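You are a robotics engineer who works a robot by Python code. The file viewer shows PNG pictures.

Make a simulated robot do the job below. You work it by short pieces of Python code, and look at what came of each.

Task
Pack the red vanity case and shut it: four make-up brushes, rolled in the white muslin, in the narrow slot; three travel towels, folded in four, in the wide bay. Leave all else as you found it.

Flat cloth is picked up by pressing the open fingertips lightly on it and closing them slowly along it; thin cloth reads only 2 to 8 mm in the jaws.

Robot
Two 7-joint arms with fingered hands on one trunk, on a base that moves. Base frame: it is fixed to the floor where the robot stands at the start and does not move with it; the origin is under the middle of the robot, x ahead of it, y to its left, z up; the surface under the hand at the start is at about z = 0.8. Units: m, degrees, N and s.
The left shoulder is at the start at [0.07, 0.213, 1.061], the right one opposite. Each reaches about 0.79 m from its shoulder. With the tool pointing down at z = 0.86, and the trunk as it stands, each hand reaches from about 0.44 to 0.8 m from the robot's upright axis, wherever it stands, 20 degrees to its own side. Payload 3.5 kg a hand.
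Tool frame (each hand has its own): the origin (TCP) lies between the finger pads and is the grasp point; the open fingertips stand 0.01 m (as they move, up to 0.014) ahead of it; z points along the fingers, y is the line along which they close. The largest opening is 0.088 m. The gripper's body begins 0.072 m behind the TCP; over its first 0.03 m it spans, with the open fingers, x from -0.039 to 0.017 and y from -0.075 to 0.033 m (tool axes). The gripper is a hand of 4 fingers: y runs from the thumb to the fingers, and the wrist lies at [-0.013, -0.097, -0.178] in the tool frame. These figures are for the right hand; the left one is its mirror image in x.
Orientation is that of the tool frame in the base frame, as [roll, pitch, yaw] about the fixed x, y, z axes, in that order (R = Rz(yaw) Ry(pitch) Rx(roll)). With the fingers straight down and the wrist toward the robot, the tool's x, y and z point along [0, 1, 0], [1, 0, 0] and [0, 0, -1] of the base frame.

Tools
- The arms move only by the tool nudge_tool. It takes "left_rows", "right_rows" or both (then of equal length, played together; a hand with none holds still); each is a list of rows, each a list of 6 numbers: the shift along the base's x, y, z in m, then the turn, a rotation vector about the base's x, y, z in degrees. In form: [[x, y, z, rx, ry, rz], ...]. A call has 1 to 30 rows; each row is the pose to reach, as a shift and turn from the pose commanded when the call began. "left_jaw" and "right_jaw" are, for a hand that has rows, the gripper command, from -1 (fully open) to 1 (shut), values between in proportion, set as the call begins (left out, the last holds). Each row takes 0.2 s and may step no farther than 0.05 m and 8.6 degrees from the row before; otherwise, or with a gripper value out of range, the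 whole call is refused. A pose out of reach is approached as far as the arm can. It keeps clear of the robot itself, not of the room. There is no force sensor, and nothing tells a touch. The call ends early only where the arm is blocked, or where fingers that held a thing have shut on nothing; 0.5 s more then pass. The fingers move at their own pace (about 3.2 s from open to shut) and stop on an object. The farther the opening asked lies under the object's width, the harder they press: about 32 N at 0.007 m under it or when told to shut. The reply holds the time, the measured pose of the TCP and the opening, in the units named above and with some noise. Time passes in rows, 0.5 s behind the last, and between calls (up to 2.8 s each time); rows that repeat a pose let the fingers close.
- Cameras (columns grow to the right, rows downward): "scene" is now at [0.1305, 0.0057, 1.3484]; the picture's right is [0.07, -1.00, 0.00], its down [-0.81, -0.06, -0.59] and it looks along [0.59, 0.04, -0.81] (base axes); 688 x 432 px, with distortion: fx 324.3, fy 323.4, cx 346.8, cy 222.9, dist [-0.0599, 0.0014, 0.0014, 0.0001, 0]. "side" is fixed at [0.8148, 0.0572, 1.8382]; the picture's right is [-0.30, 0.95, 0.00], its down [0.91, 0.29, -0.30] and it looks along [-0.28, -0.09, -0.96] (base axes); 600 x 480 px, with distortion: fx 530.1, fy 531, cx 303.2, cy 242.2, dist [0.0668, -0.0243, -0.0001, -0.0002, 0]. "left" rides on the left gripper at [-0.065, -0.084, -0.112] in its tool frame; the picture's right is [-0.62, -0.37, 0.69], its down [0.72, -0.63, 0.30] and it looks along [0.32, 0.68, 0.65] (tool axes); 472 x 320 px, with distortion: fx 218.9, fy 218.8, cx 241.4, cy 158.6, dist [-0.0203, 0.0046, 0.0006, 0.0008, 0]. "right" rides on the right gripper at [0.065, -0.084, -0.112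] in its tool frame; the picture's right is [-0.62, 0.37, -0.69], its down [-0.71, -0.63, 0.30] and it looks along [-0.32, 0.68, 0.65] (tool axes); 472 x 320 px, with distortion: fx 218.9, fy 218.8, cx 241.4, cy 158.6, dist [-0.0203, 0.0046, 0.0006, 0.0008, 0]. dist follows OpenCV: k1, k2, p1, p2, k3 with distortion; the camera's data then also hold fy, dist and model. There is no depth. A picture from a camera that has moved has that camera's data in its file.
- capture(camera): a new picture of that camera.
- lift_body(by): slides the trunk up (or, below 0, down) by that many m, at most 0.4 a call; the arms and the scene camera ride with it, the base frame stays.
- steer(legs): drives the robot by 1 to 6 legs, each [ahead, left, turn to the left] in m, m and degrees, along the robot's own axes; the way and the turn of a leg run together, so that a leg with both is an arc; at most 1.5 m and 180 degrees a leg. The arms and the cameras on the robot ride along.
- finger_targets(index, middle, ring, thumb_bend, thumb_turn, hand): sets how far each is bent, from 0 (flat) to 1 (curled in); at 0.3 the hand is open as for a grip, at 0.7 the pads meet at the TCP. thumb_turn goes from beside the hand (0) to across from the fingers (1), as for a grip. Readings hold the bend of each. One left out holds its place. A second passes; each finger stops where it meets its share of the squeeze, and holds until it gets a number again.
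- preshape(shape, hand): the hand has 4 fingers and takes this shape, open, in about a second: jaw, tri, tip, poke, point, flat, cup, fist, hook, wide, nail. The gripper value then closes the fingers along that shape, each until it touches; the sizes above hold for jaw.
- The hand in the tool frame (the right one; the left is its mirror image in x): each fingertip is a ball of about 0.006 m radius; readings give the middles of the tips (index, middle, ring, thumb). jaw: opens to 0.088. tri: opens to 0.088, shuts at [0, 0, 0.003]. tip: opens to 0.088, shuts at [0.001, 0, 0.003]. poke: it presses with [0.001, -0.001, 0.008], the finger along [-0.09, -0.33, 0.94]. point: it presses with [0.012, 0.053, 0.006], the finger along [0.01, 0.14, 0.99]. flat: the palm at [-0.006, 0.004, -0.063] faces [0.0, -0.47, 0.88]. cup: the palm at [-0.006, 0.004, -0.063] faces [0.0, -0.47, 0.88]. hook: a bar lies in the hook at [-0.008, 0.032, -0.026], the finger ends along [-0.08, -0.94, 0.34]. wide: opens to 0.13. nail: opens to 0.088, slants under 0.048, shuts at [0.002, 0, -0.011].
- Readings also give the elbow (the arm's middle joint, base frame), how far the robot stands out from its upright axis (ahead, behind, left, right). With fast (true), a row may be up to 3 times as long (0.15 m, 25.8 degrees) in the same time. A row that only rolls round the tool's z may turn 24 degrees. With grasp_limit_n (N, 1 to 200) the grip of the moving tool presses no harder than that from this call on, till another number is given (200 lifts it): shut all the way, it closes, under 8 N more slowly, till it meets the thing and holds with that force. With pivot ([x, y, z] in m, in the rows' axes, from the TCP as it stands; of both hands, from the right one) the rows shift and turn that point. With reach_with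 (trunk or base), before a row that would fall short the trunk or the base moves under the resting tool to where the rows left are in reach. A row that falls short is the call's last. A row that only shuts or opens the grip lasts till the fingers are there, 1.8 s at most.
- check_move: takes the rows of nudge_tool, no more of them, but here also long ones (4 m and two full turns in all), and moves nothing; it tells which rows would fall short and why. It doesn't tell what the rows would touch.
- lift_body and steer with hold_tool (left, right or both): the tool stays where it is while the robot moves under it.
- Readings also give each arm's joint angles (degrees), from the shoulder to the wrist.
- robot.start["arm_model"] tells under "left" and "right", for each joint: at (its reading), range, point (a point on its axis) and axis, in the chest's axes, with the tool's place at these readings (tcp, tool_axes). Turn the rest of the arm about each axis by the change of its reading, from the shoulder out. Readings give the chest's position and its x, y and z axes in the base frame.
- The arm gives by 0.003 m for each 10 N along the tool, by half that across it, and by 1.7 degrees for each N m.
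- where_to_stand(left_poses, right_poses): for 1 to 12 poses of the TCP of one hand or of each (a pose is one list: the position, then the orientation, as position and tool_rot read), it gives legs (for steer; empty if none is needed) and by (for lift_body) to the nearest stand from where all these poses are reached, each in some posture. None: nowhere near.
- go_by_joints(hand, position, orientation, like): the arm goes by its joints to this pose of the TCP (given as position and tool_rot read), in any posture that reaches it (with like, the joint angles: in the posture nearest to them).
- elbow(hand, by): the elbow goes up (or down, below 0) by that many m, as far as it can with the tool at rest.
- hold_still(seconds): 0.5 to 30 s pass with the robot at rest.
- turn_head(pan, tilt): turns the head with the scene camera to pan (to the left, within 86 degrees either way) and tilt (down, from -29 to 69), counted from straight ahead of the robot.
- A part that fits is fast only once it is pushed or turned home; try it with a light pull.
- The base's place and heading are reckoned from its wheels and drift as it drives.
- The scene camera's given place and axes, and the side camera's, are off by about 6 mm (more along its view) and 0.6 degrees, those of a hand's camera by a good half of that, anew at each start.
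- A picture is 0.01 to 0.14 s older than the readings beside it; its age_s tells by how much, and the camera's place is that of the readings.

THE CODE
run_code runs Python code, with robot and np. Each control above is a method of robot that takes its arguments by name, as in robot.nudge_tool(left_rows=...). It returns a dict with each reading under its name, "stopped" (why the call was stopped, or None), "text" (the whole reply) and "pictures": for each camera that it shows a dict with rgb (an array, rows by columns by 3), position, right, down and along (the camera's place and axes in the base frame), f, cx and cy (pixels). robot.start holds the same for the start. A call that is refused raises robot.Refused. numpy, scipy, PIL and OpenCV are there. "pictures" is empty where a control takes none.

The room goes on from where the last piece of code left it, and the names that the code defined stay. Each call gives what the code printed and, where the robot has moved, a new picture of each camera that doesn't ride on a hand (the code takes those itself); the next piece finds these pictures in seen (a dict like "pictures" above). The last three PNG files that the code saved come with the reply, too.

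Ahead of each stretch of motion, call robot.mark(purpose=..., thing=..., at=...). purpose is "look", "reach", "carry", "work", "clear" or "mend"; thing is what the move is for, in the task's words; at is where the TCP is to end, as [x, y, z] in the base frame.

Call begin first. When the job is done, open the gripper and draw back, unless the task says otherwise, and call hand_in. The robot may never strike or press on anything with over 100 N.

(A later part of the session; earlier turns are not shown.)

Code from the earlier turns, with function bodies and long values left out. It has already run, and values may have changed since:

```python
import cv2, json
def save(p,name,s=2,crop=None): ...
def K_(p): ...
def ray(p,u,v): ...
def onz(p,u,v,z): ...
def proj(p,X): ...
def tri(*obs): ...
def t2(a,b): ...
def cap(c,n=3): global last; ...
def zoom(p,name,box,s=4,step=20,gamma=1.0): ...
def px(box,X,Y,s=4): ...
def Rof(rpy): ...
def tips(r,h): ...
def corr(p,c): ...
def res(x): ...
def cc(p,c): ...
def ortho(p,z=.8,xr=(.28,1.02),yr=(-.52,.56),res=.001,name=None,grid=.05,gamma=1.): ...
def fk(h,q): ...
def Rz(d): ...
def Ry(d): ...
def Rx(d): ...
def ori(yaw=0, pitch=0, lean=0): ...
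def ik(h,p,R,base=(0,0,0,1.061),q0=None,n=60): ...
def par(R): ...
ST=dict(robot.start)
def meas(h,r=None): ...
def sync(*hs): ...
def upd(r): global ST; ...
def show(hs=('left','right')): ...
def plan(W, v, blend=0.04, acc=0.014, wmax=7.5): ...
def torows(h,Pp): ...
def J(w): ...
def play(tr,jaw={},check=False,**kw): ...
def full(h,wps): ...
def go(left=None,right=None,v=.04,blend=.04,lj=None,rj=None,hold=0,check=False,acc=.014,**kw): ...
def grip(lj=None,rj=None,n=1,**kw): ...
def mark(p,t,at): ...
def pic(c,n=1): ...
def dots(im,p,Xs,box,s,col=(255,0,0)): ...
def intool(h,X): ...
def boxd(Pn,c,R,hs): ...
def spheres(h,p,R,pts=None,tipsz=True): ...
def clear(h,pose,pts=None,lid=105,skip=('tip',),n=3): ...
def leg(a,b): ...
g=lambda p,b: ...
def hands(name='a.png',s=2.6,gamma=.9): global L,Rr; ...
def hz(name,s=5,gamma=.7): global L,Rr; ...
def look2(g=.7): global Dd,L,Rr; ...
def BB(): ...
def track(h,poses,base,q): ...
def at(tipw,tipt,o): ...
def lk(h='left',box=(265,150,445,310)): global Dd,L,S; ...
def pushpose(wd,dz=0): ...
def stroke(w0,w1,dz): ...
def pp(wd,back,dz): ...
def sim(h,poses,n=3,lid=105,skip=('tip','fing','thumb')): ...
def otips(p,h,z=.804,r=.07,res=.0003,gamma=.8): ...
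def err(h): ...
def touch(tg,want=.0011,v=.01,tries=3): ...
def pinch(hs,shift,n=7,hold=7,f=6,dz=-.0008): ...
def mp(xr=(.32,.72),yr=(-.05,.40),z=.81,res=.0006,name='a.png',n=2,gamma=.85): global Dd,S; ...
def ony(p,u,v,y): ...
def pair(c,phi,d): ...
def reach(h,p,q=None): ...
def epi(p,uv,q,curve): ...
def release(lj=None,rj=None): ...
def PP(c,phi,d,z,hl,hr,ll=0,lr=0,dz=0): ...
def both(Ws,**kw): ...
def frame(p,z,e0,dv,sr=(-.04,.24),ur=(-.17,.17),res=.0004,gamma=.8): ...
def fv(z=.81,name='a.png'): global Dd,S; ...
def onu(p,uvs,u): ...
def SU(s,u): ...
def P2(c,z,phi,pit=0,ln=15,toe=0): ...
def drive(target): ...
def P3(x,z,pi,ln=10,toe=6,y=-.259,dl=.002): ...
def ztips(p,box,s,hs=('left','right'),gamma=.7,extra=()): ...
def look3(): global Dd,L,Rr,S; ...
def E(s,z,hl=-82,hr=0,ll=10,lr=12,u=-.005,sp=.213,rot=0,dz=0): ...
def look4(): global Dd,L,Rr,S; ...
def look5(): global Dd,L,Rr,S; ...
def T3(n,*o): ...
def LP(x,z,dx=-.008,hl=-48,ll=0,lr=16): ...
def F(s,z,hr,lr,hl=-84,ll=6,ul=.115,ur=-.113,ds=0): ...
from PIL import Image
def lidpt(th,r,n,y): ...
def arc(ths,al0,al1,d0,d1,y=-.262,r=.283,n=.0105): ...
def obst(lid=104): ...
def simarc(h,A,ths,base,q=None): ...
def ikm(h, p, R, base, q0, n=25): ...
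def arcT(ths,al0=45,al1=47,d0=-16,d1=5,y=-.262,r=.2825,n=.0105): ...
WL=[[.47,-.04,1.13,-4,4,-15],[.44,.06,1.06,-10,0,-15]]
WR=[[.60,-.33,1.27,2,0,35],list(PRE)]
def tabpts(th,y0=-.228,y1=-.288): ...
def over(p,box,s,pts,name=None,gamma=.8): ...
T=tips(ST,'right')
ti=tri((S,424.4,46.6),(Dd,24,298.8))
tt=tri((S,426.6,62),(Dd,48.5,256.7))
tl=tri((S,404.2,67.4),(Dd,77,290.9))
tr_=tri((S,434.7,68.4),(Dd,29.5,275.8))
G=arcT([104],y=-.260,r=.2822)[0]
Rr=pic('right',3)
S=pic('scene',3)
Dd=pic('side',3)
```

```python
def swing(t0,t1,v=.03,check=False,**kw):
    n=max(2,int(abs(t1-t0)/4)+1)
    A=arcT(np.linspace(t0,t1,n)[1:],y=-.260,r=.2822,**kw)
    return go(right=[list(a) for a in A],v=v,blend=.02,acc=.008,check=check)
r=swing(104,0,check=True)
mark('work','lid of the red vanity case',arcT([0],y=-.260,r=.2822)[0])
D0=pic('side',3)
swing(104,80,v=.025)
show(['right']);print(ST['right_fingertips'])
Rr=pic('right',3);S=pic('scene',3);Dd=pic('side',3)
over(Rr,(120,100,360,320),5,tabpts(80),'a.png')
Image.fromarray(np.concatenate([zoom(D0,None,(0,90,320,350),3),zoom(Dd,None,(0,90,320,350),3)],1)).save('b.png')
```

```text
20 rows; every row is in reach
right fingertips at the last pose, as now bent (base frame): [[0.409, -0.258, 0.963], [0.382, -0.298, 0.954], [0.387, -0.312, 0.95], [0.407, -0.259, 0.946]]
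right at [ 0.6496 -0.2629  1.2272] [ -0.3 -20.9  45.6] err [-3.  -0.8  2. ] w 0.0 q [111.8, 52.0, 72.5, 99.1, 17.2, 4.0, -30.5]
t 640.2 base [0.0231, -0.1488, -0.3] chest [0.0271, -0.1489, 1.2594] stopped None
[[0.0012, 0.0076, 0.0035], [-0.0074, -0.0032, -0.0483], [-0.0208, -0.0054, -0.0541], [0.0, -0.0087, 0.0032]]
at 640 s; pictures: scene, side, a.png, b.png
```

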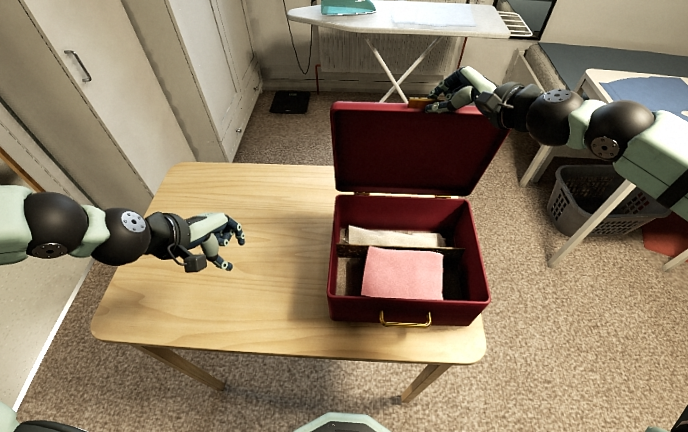

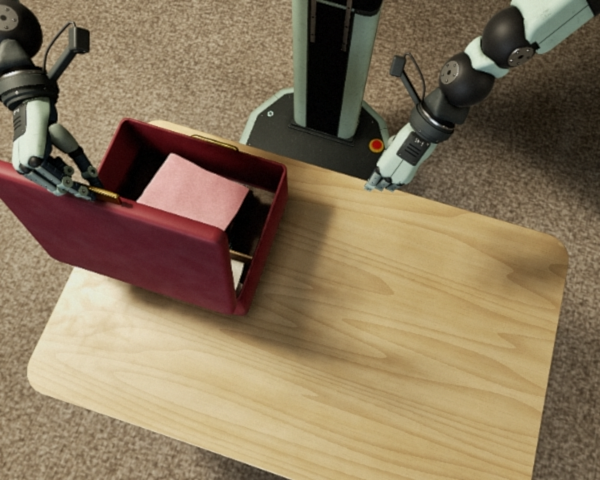

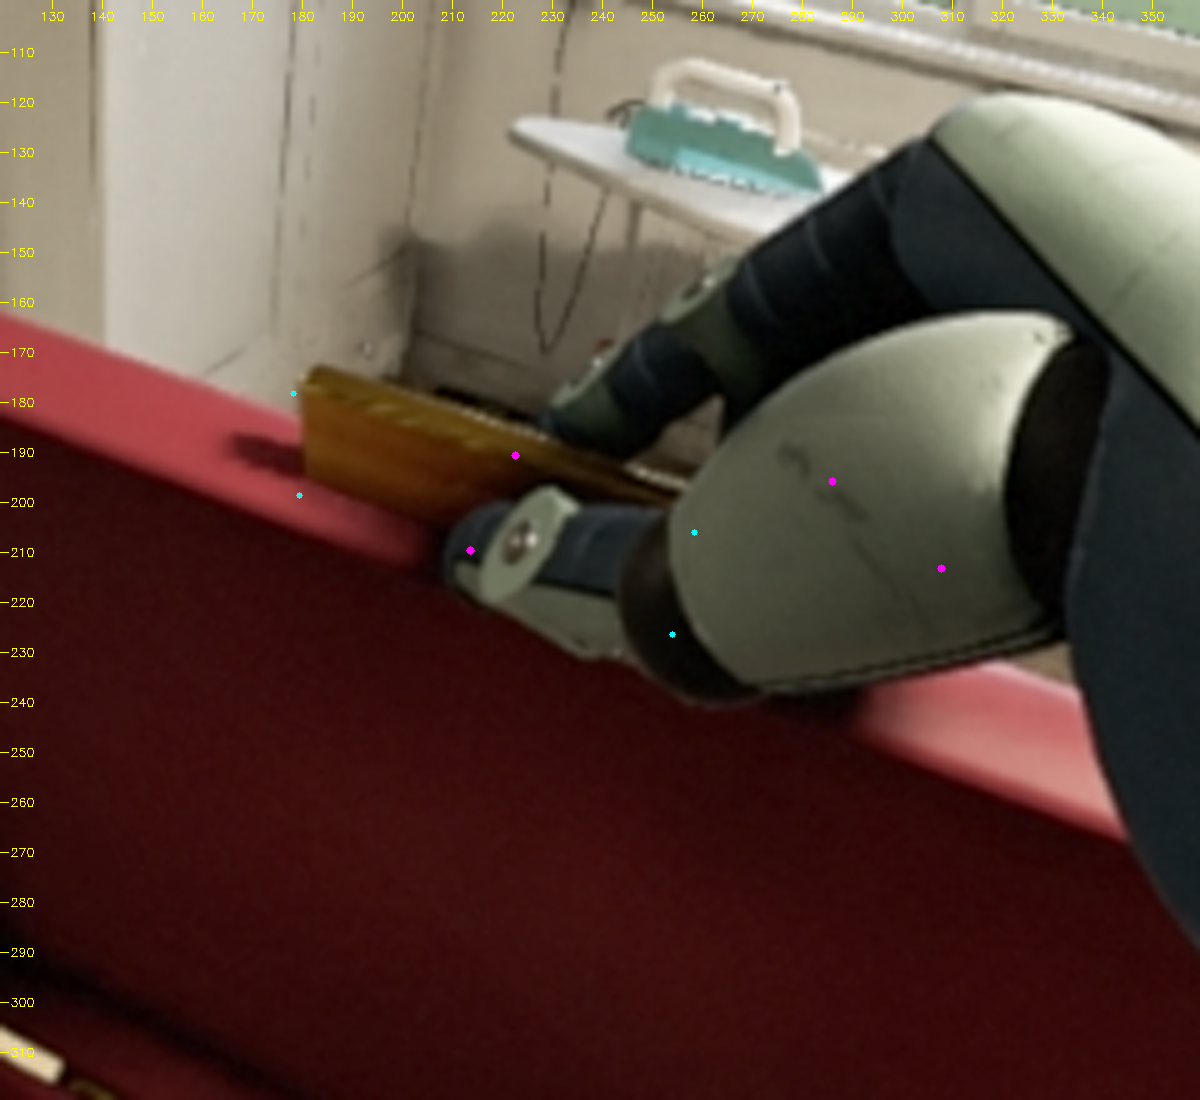

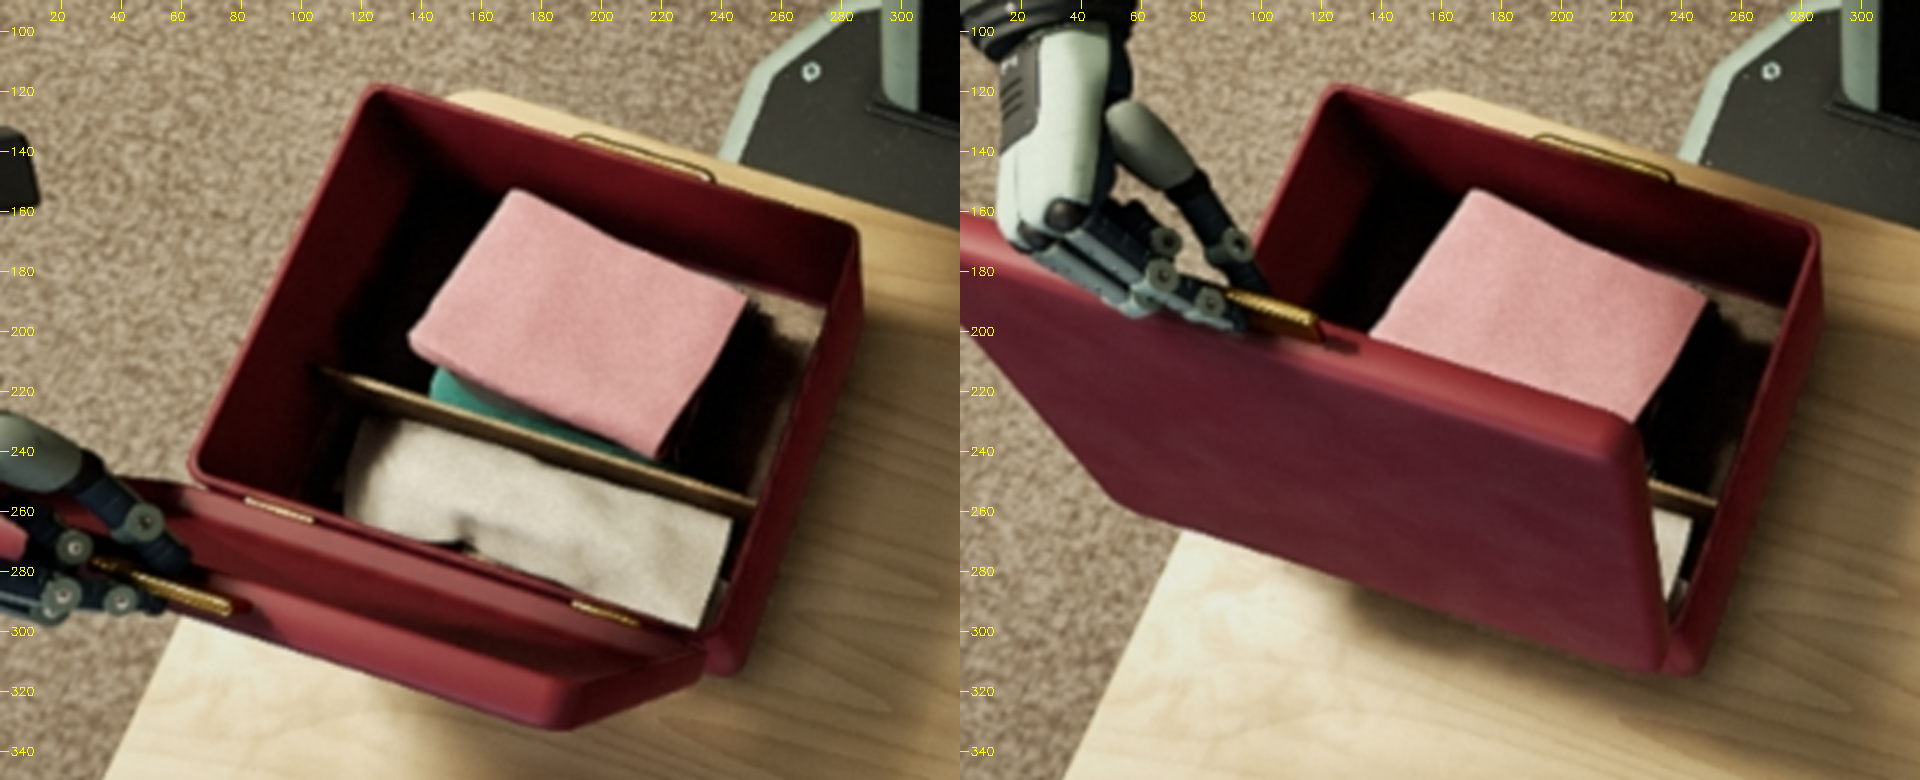

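```python
HX,HZ=.6905,.9445
try:
    swing(80,4,v=.028)
except RuntimeError as e: print(e)
show(['right']);print(ST['right_fingertips'])
Rr=pic('right',3);S=pic('scene',3);Dd=pic('side',3);L=pic('left',3)
over(Rr,(0,0,472,320),3,tabpts(4),'a.png')
Image.fromarray(np.concatenate([zoom(D0,None,(0,90,320,350),3),zoom(Dd,None,(0,90,320,350),3)],1)).save('b.png')
zoom(L,'c.png',(0,0,472,320),3,gamma=.7);
```

```text
right at [ 0.4052 -0.2632  0.9753] [ -0.3 -81.8  47.1] err [-2.5 -1.   0.3] w 0.0003 q [23.9, 47.3, 79.4, 94.7, -80.7, -34.8, -116.1]
t 643.8 base [0.0231, -0.1488, -0.3] chest [0.0274, -0.1488, 1.2597] stopped None
[[0.0014, 0.005, 0.0029], [-0.0073, -0.0018, -0.0478], [-0.0211, -0.0041, -0.0529], [0.0, -0.0087, 0.0032]]
at 644 s; pictures: scene, side, a.png, b.png, c.png
```

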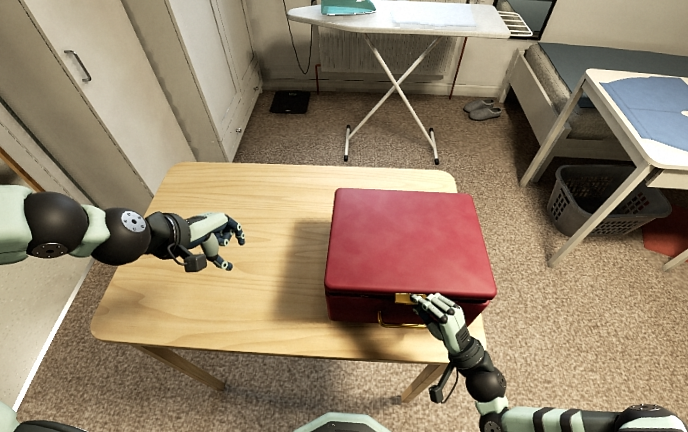

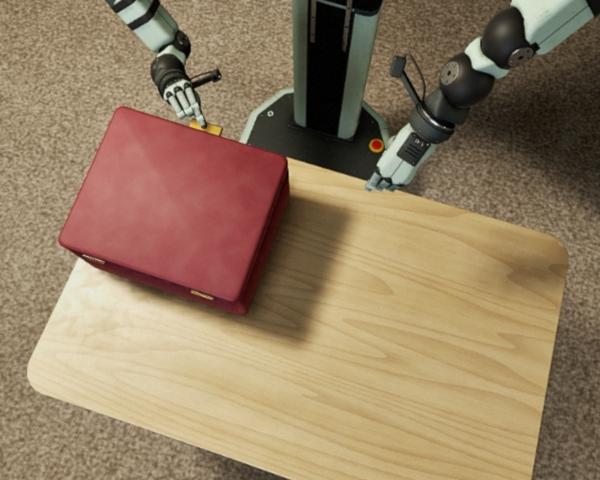

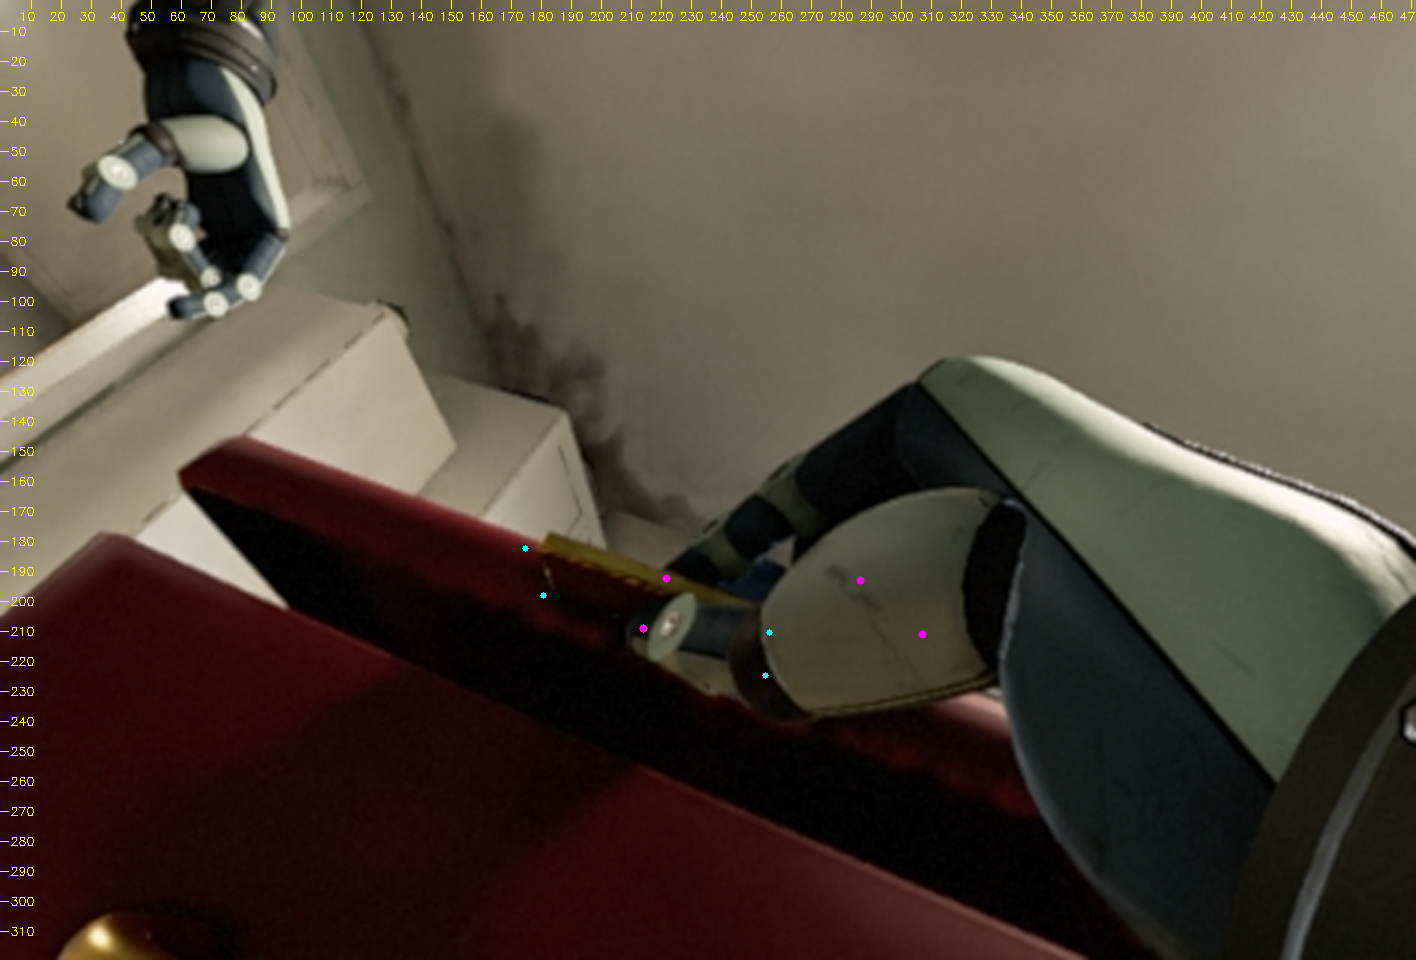

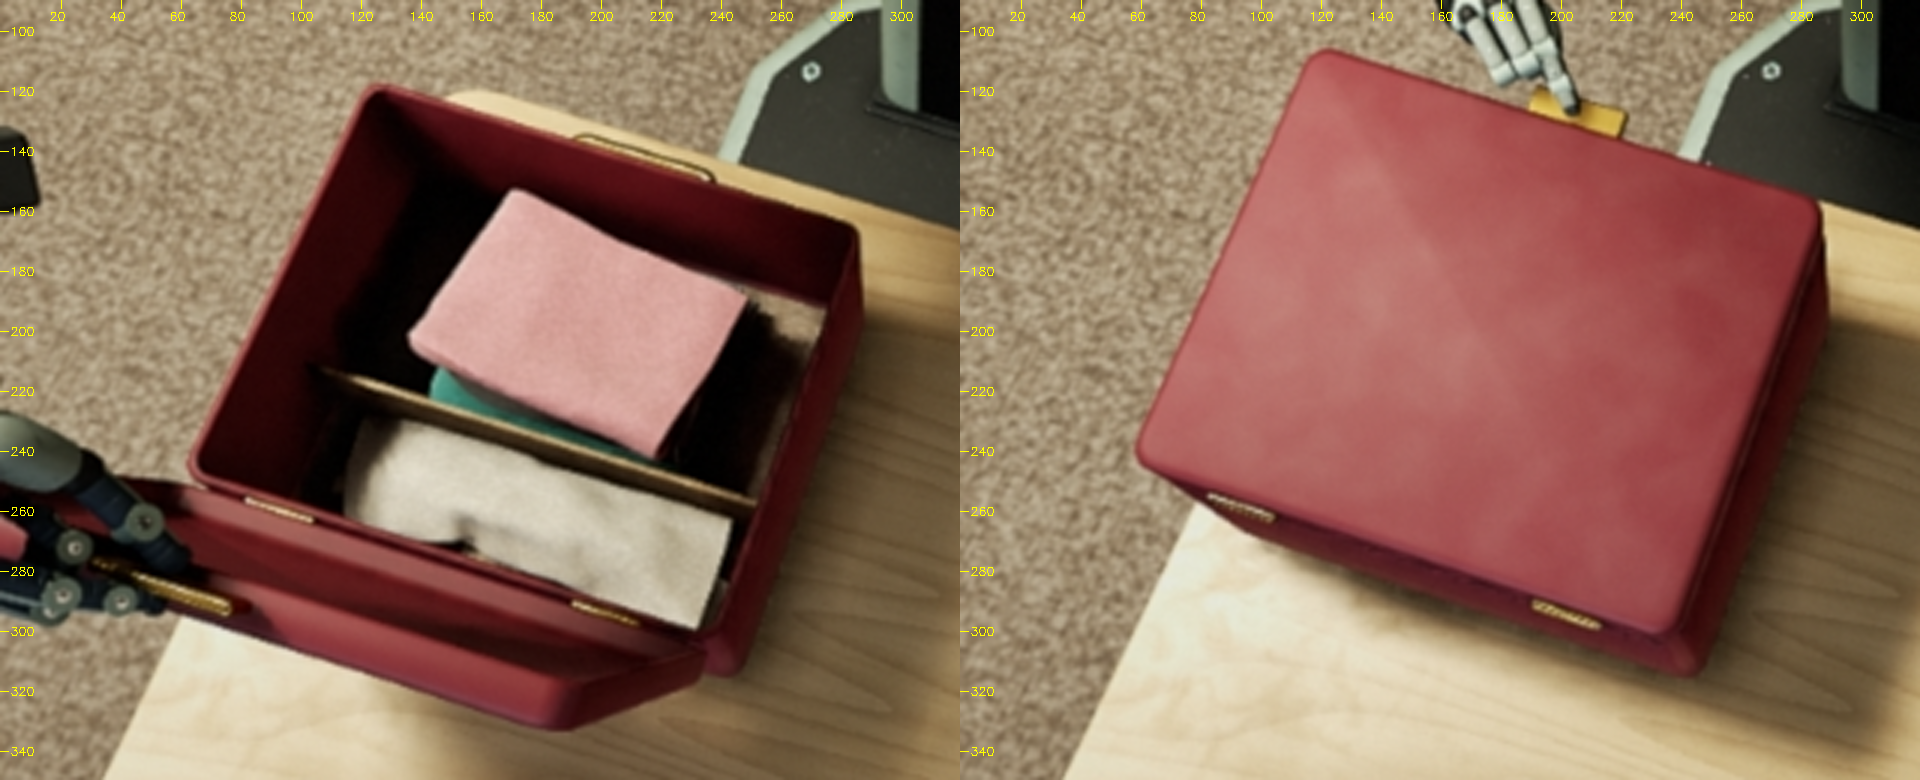

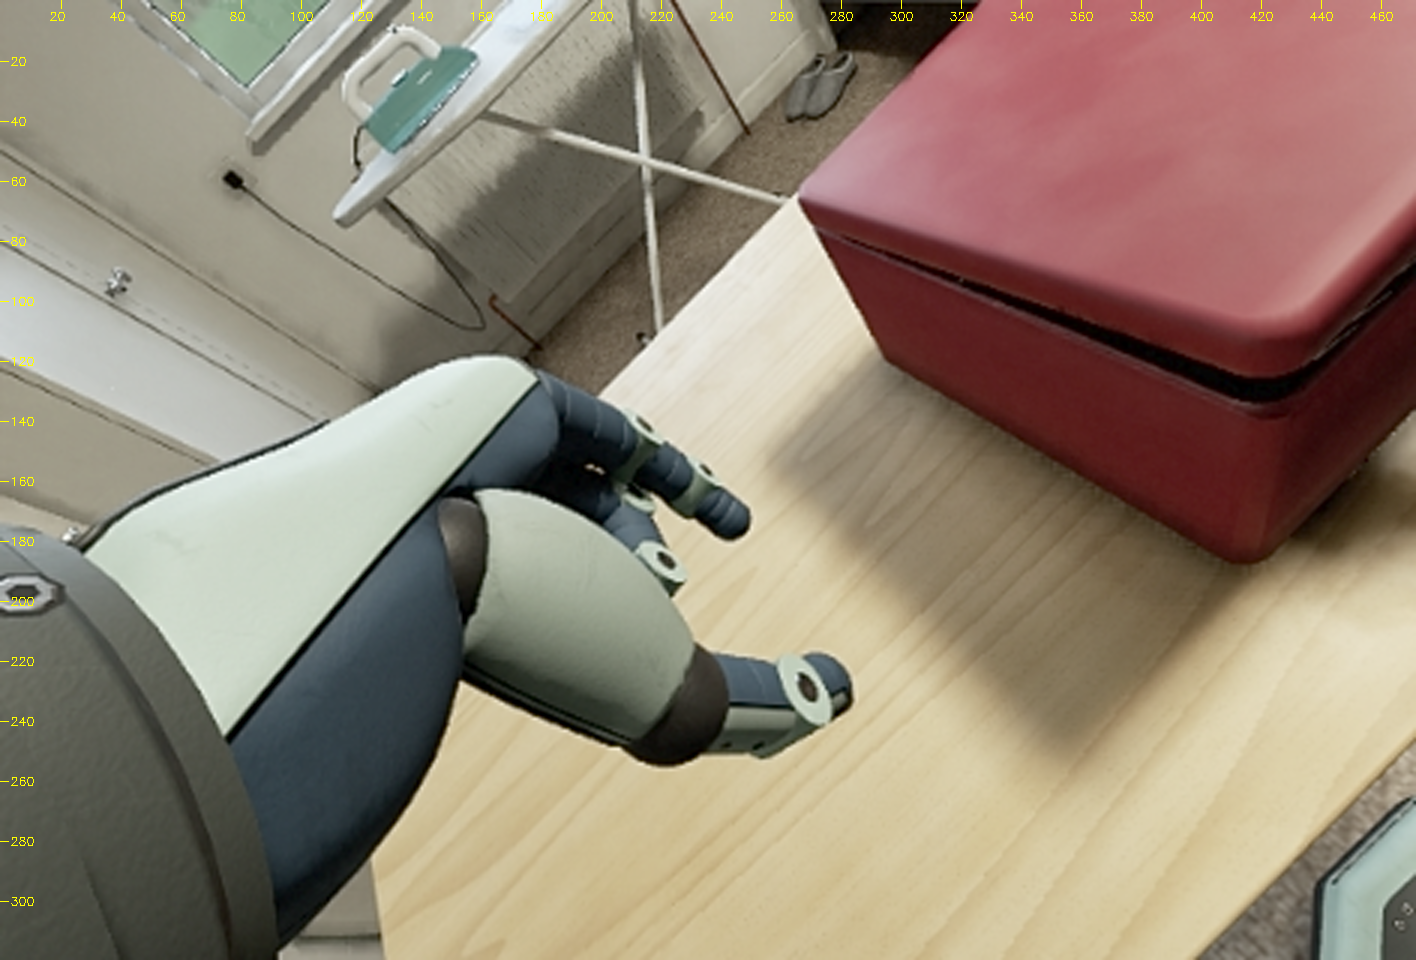

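```python
try:
    swing(4,-.4,v=.008)
except RuntimeError as e: print(e)
show(['right']);print(ST['right_fingertips'],ST['right_bend'])
Rr=pic('right',5);L=pic('left',5)
zoom(Rr,'a.png',(0,100,400,320),4,gamma=.5)
zoom(L,'c.png',(250,30,472,200),7,gamma=.6);
```

```text
right at [ 0.4023 -0.2633  0.9563] [ -2.7 -85.3  49.3] err [-3.9 -1.1  3.1] w 0.0 q [17.0, 42.2, 88.4, 85.1, -81.5, -41.9, -112.4]
t 644.9 base [0.0231, -0.1488, -0.3] chest [0.0259, -0.1482, 1.2602] stopped None
[[0.0005, 0.0092, 0.0048], [-0.0073, -0.0029, -0.0461], [-0.0211, -0.0041, -0.0529], [0.0029, -0.005, 0.0022]] [0.64, 0.99, 1.0, 0.71, 1.0]
at 645 s; pictures: scene, side, a.png, c.png
```

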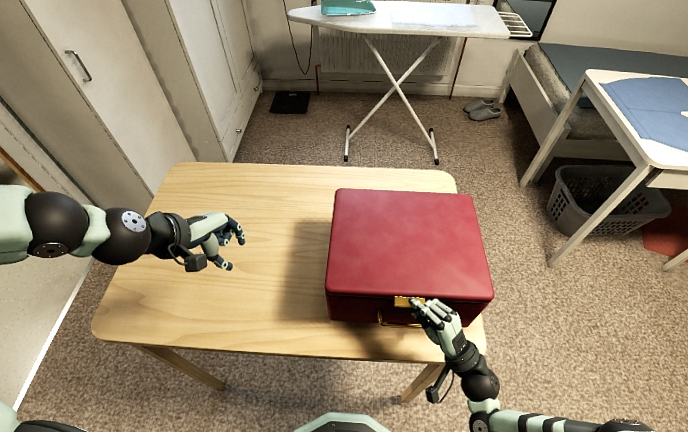

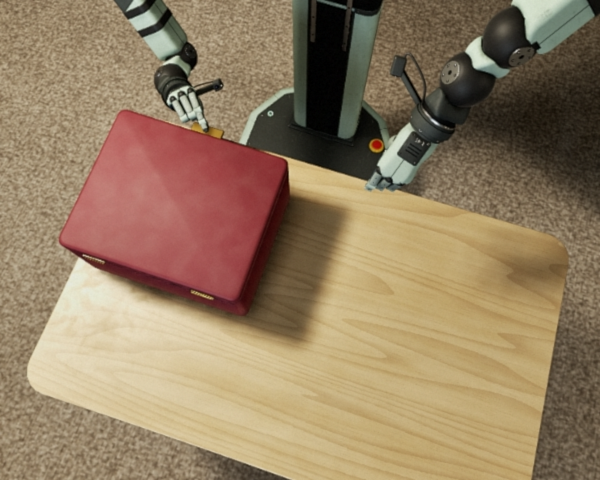

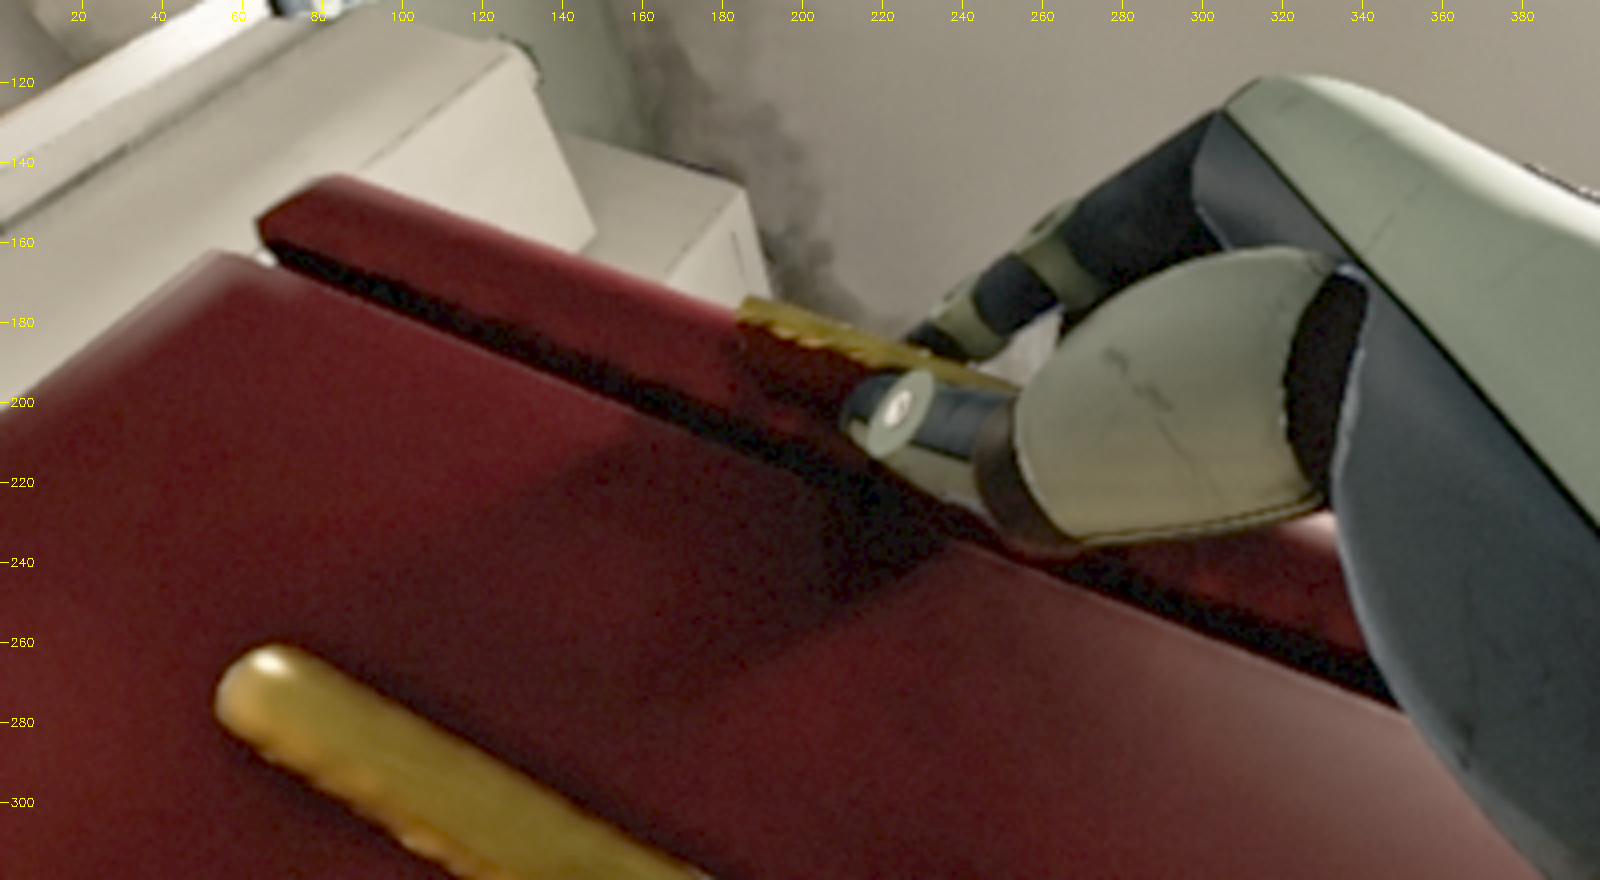

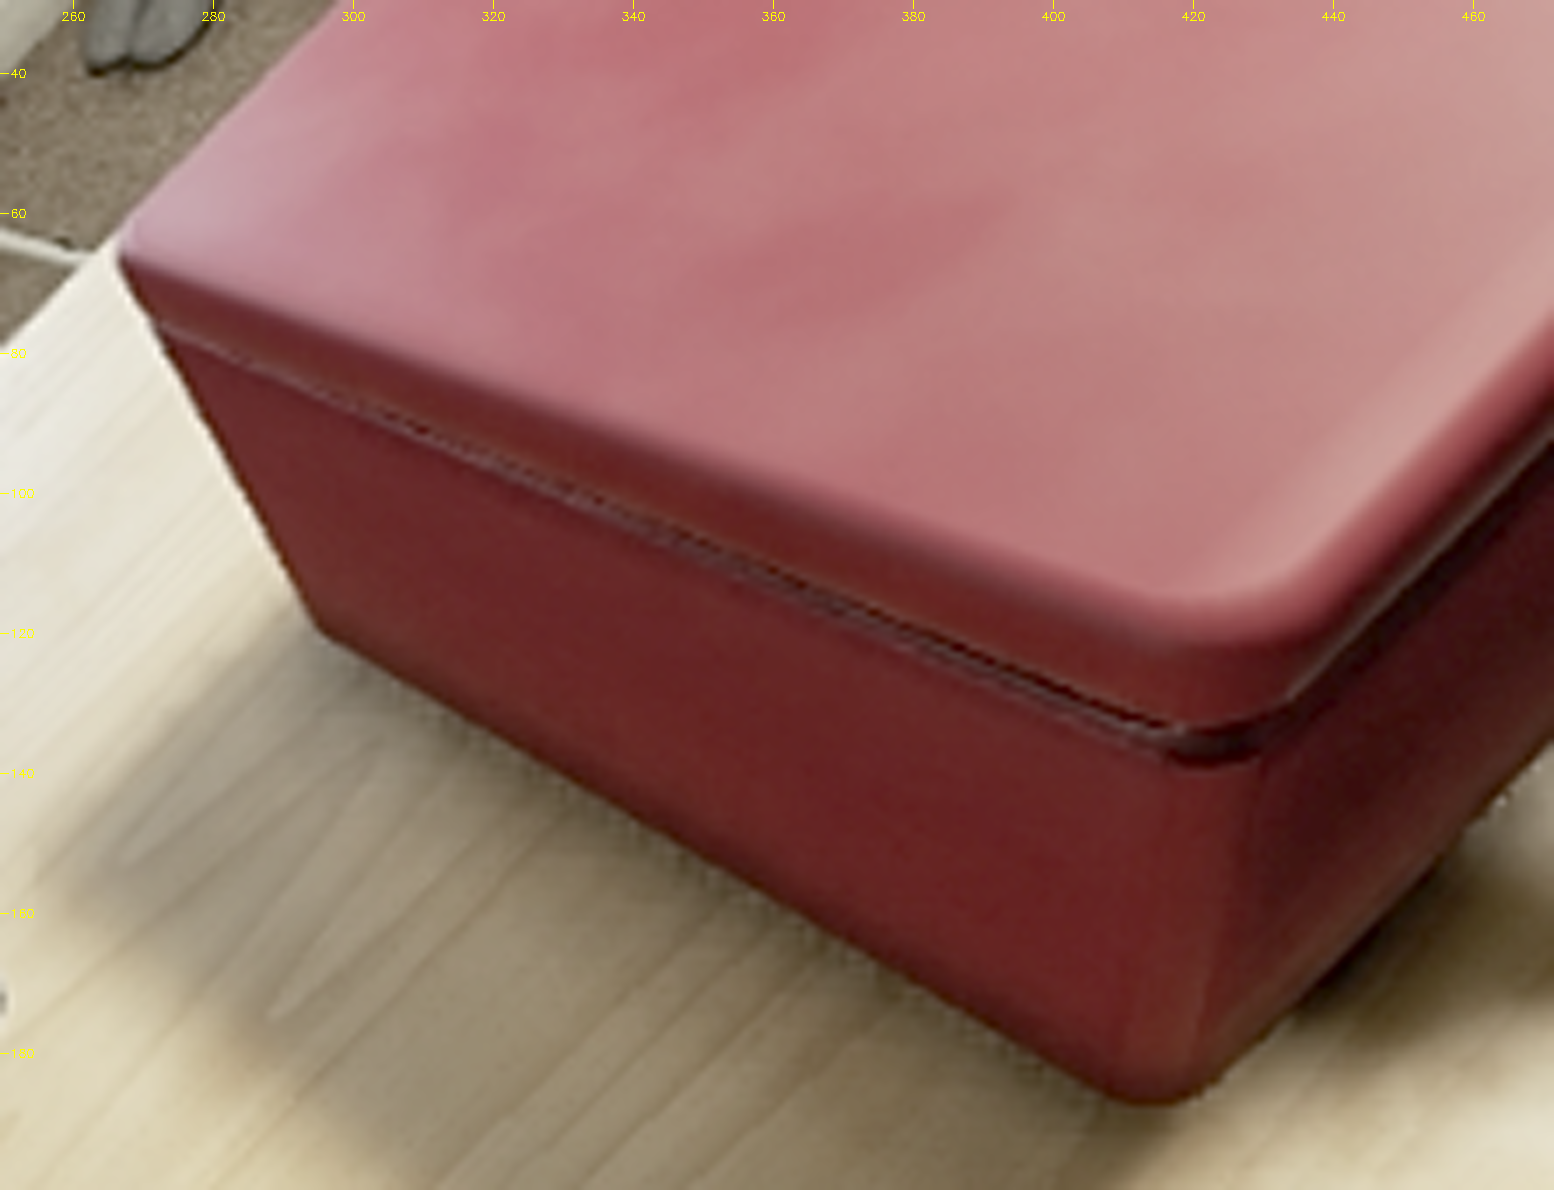

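```python
R_open=Rr;L_open=L
Dd=pic('side',4);S=pic('scene',4)
print('lid top corners',tri((S,326.5,286),(Dd,286.5,163)) )
PP=[.442,-.215,.972,-10,0,-10]
mark('reach','lid of the red vanity case',[.442,-.215,.982])
upd(robot.preshape(shape='poke',hand='left'))
W=[[.442,-.19,1.035,-10,0,-10],[.442,-.215,.992,-10,0,-10]]
go(left=W+[PP],check=True)
go(left=W,v=.04,blend=.04)
mark('work','lid of the red vanity case',PP)
try: go(left=[PP],v=.006)
except RuntimeError: pass
show();print(ST['left_fingertips'],ST['right_fingertips'])
Rr=pic('right',5);L=pic('left',3)
Image.fromarray(np.concatenate([zoom(R_open,None,(20,120,300,280),5,gamma=.5),zoom(Rr,None,(20,120,300,280),5,gamma=.5)],0)).save('a.png')
zoom(L,'c.png',(0,0,472,320),3,gamma=.7);
```

```text
lid top corners (array([ 0.4233, -0.0937,  0.9709]), [0.0028, 0.0028])
11 rows; every row is in reach
left fingertips at the last pose, as now bent (base frame): [[0.447, -0.217, 0.969], [0.441, -0.2, 1.006], [0.44, -0.185, 1.012], [0.443, -0.218, 1.006]]
left at [ 0.4419 -0.2138  0.9748] [-10.   -0.3 -10.4] err [-0.1  1.2  2.8] w 0.0 q [123.3, -12.1, 45.6, 116.8, 36.8, 28.0, 25.2]
right at [ 0.4023 -0.2637  0.955 ] [ -3.5 -85.2  50.1] err [-3.9 -1.5  1.8] w 0.0 q [17.1, 42.2, 88.2, 85.3, -81.3, -41.8, -112.7]
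t 650.7 base [0.0231, -0.1488, -0.3] chest [0.0266, -0.15, 1.2597] stopped None
[[-0.0022, -0.0017, 0.0016], [0.0083, -0.0029, -0.0392], [0.021, -0.0057, -0.0467], [-0.0059, -0.003, -0.034]] [[0.001, 0.0077, 0.0033], [-0.007, -0.0023, -0.0478], [-0.0211, -0.0041, -0.0529], [0.0009, -0.0076, 0.0038]]
at 651 s; pictures: scene, side, a.png, c.png
```

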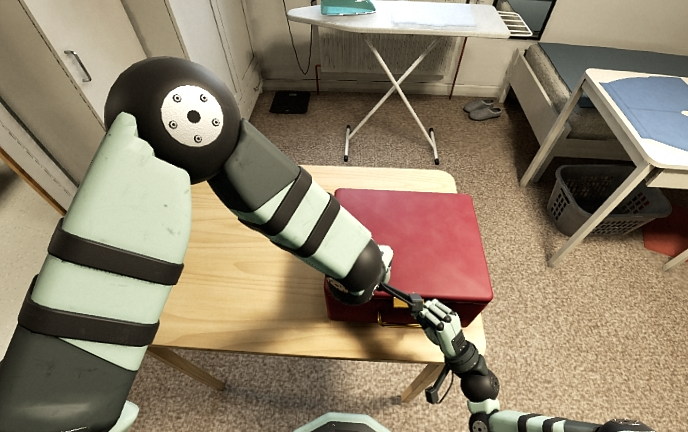

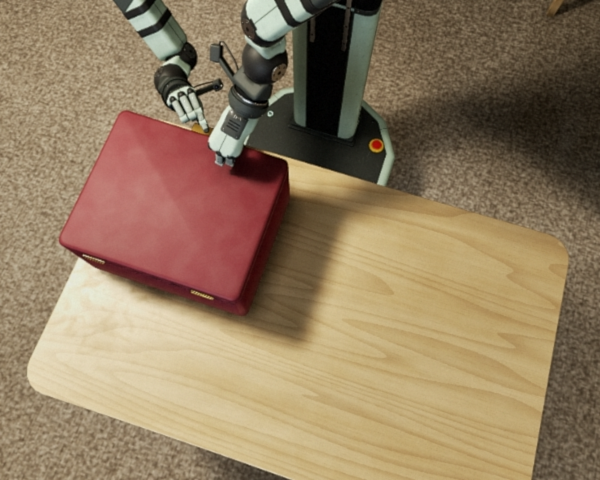

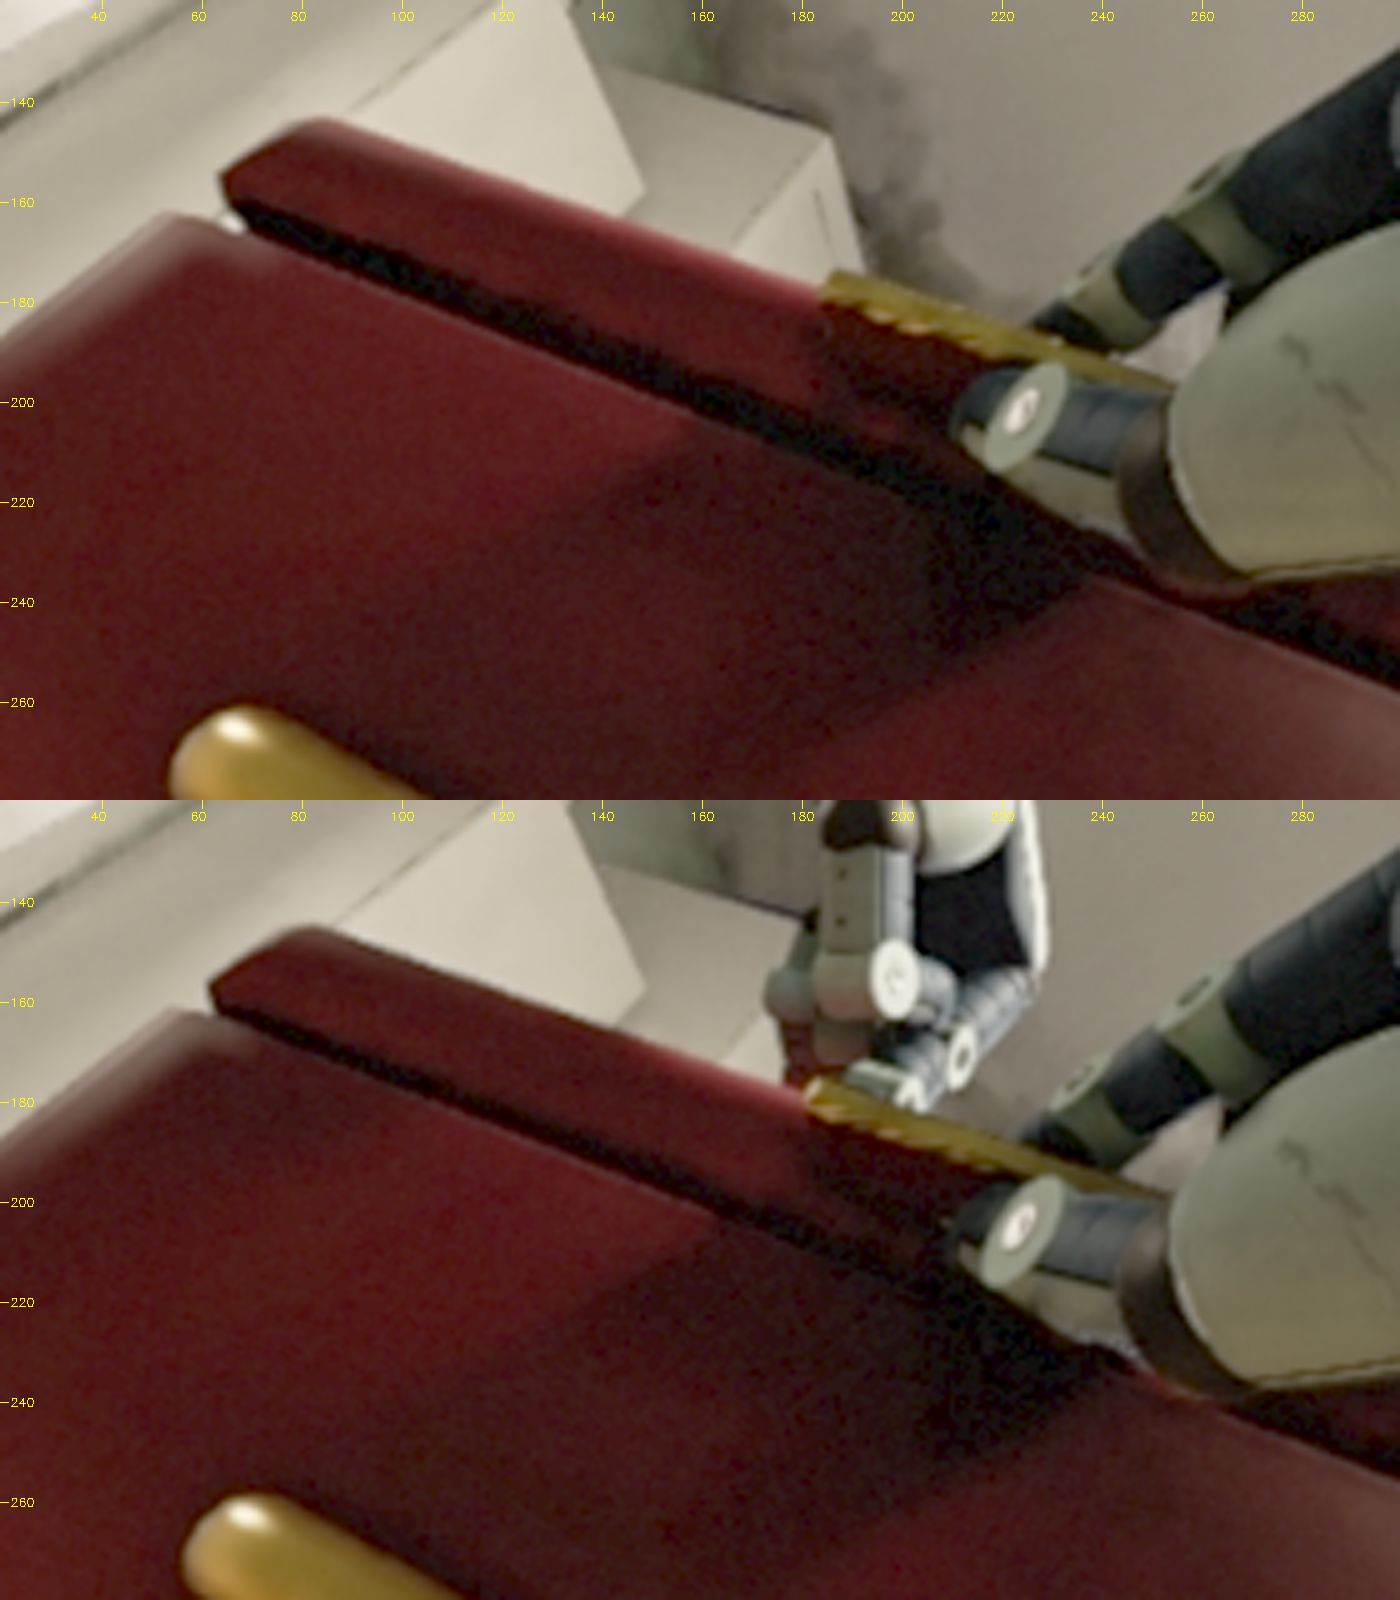

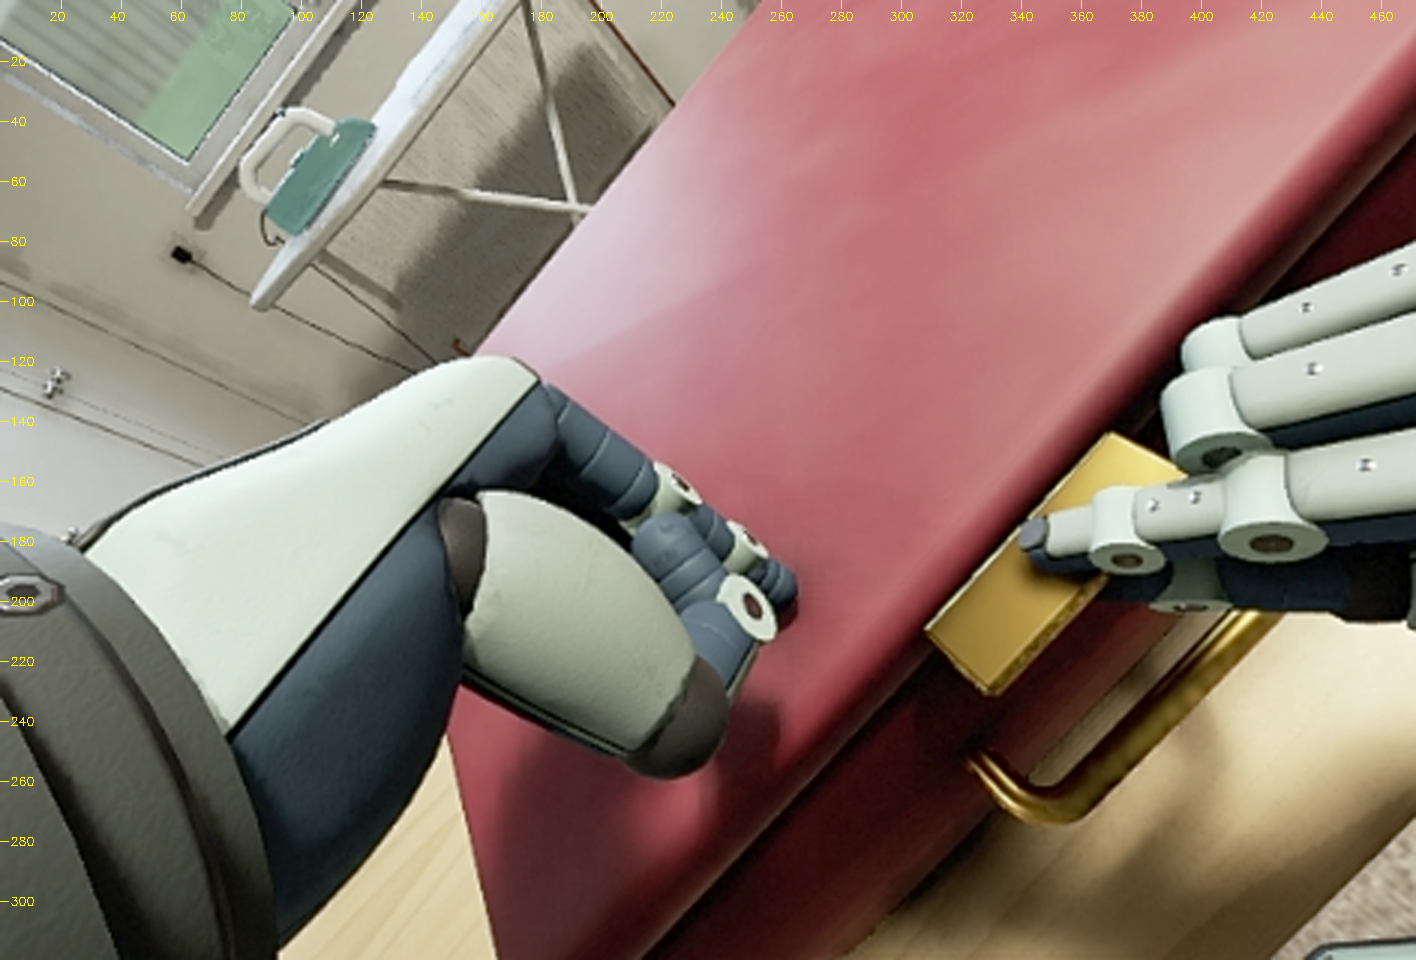

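```python
R_half=Rr
PP[2]=.966
try: go(left=[PP],v=.003)
except RuntimeError: pass
show();print(ST['left_fingertips'],ST['right_fingertips'])
Rr=pic('right',5);L=pic('left',3)
Image.fromarray(np.concatenate([zoom(R_half,None,(20,120,300,280),5,gamma=.5),zoom(Rr,None,(20,120,300,280),5,gamma=.5)],0)).save('a.png')
```

```text
left at [ 0.4431 -0.2139  0.9725] [-10.   -0.6 -10.5] err [1.1 1.1 6.5] w 0.0 q [122.7, -12.3, 45.1, 116.3, 36.6, 28.5, 25.0]
right at [ 0.4022 -0.2632  0.9541] [ -0.7 -85.1  47.5] err [-4.  -1.   0.9] w 0.0 q [17.1, 42.1, 88.3, 84.9, -81.2, -41.9, -112.5]
t 651.7 base [0.0231, -0.1488, -0.3] chest [0.0259, -0.1498, 1.2599] stopped None
[[-0.0022, -0.0025, 0.0011], [0.0083, -0.0029, -0.0392], [0.021, -0.0057, -0.0467], [-0.0059, -0.003, -0.034]] [[0.0017, 0.0062, 0.0042], [-0.007, -0.0023, -0.0478], [-0.0211, -0.0041, -0.0529], [0.0009, -0.0076, 0.0032]]
at 652 s; pictures: scene, side, a.png
```

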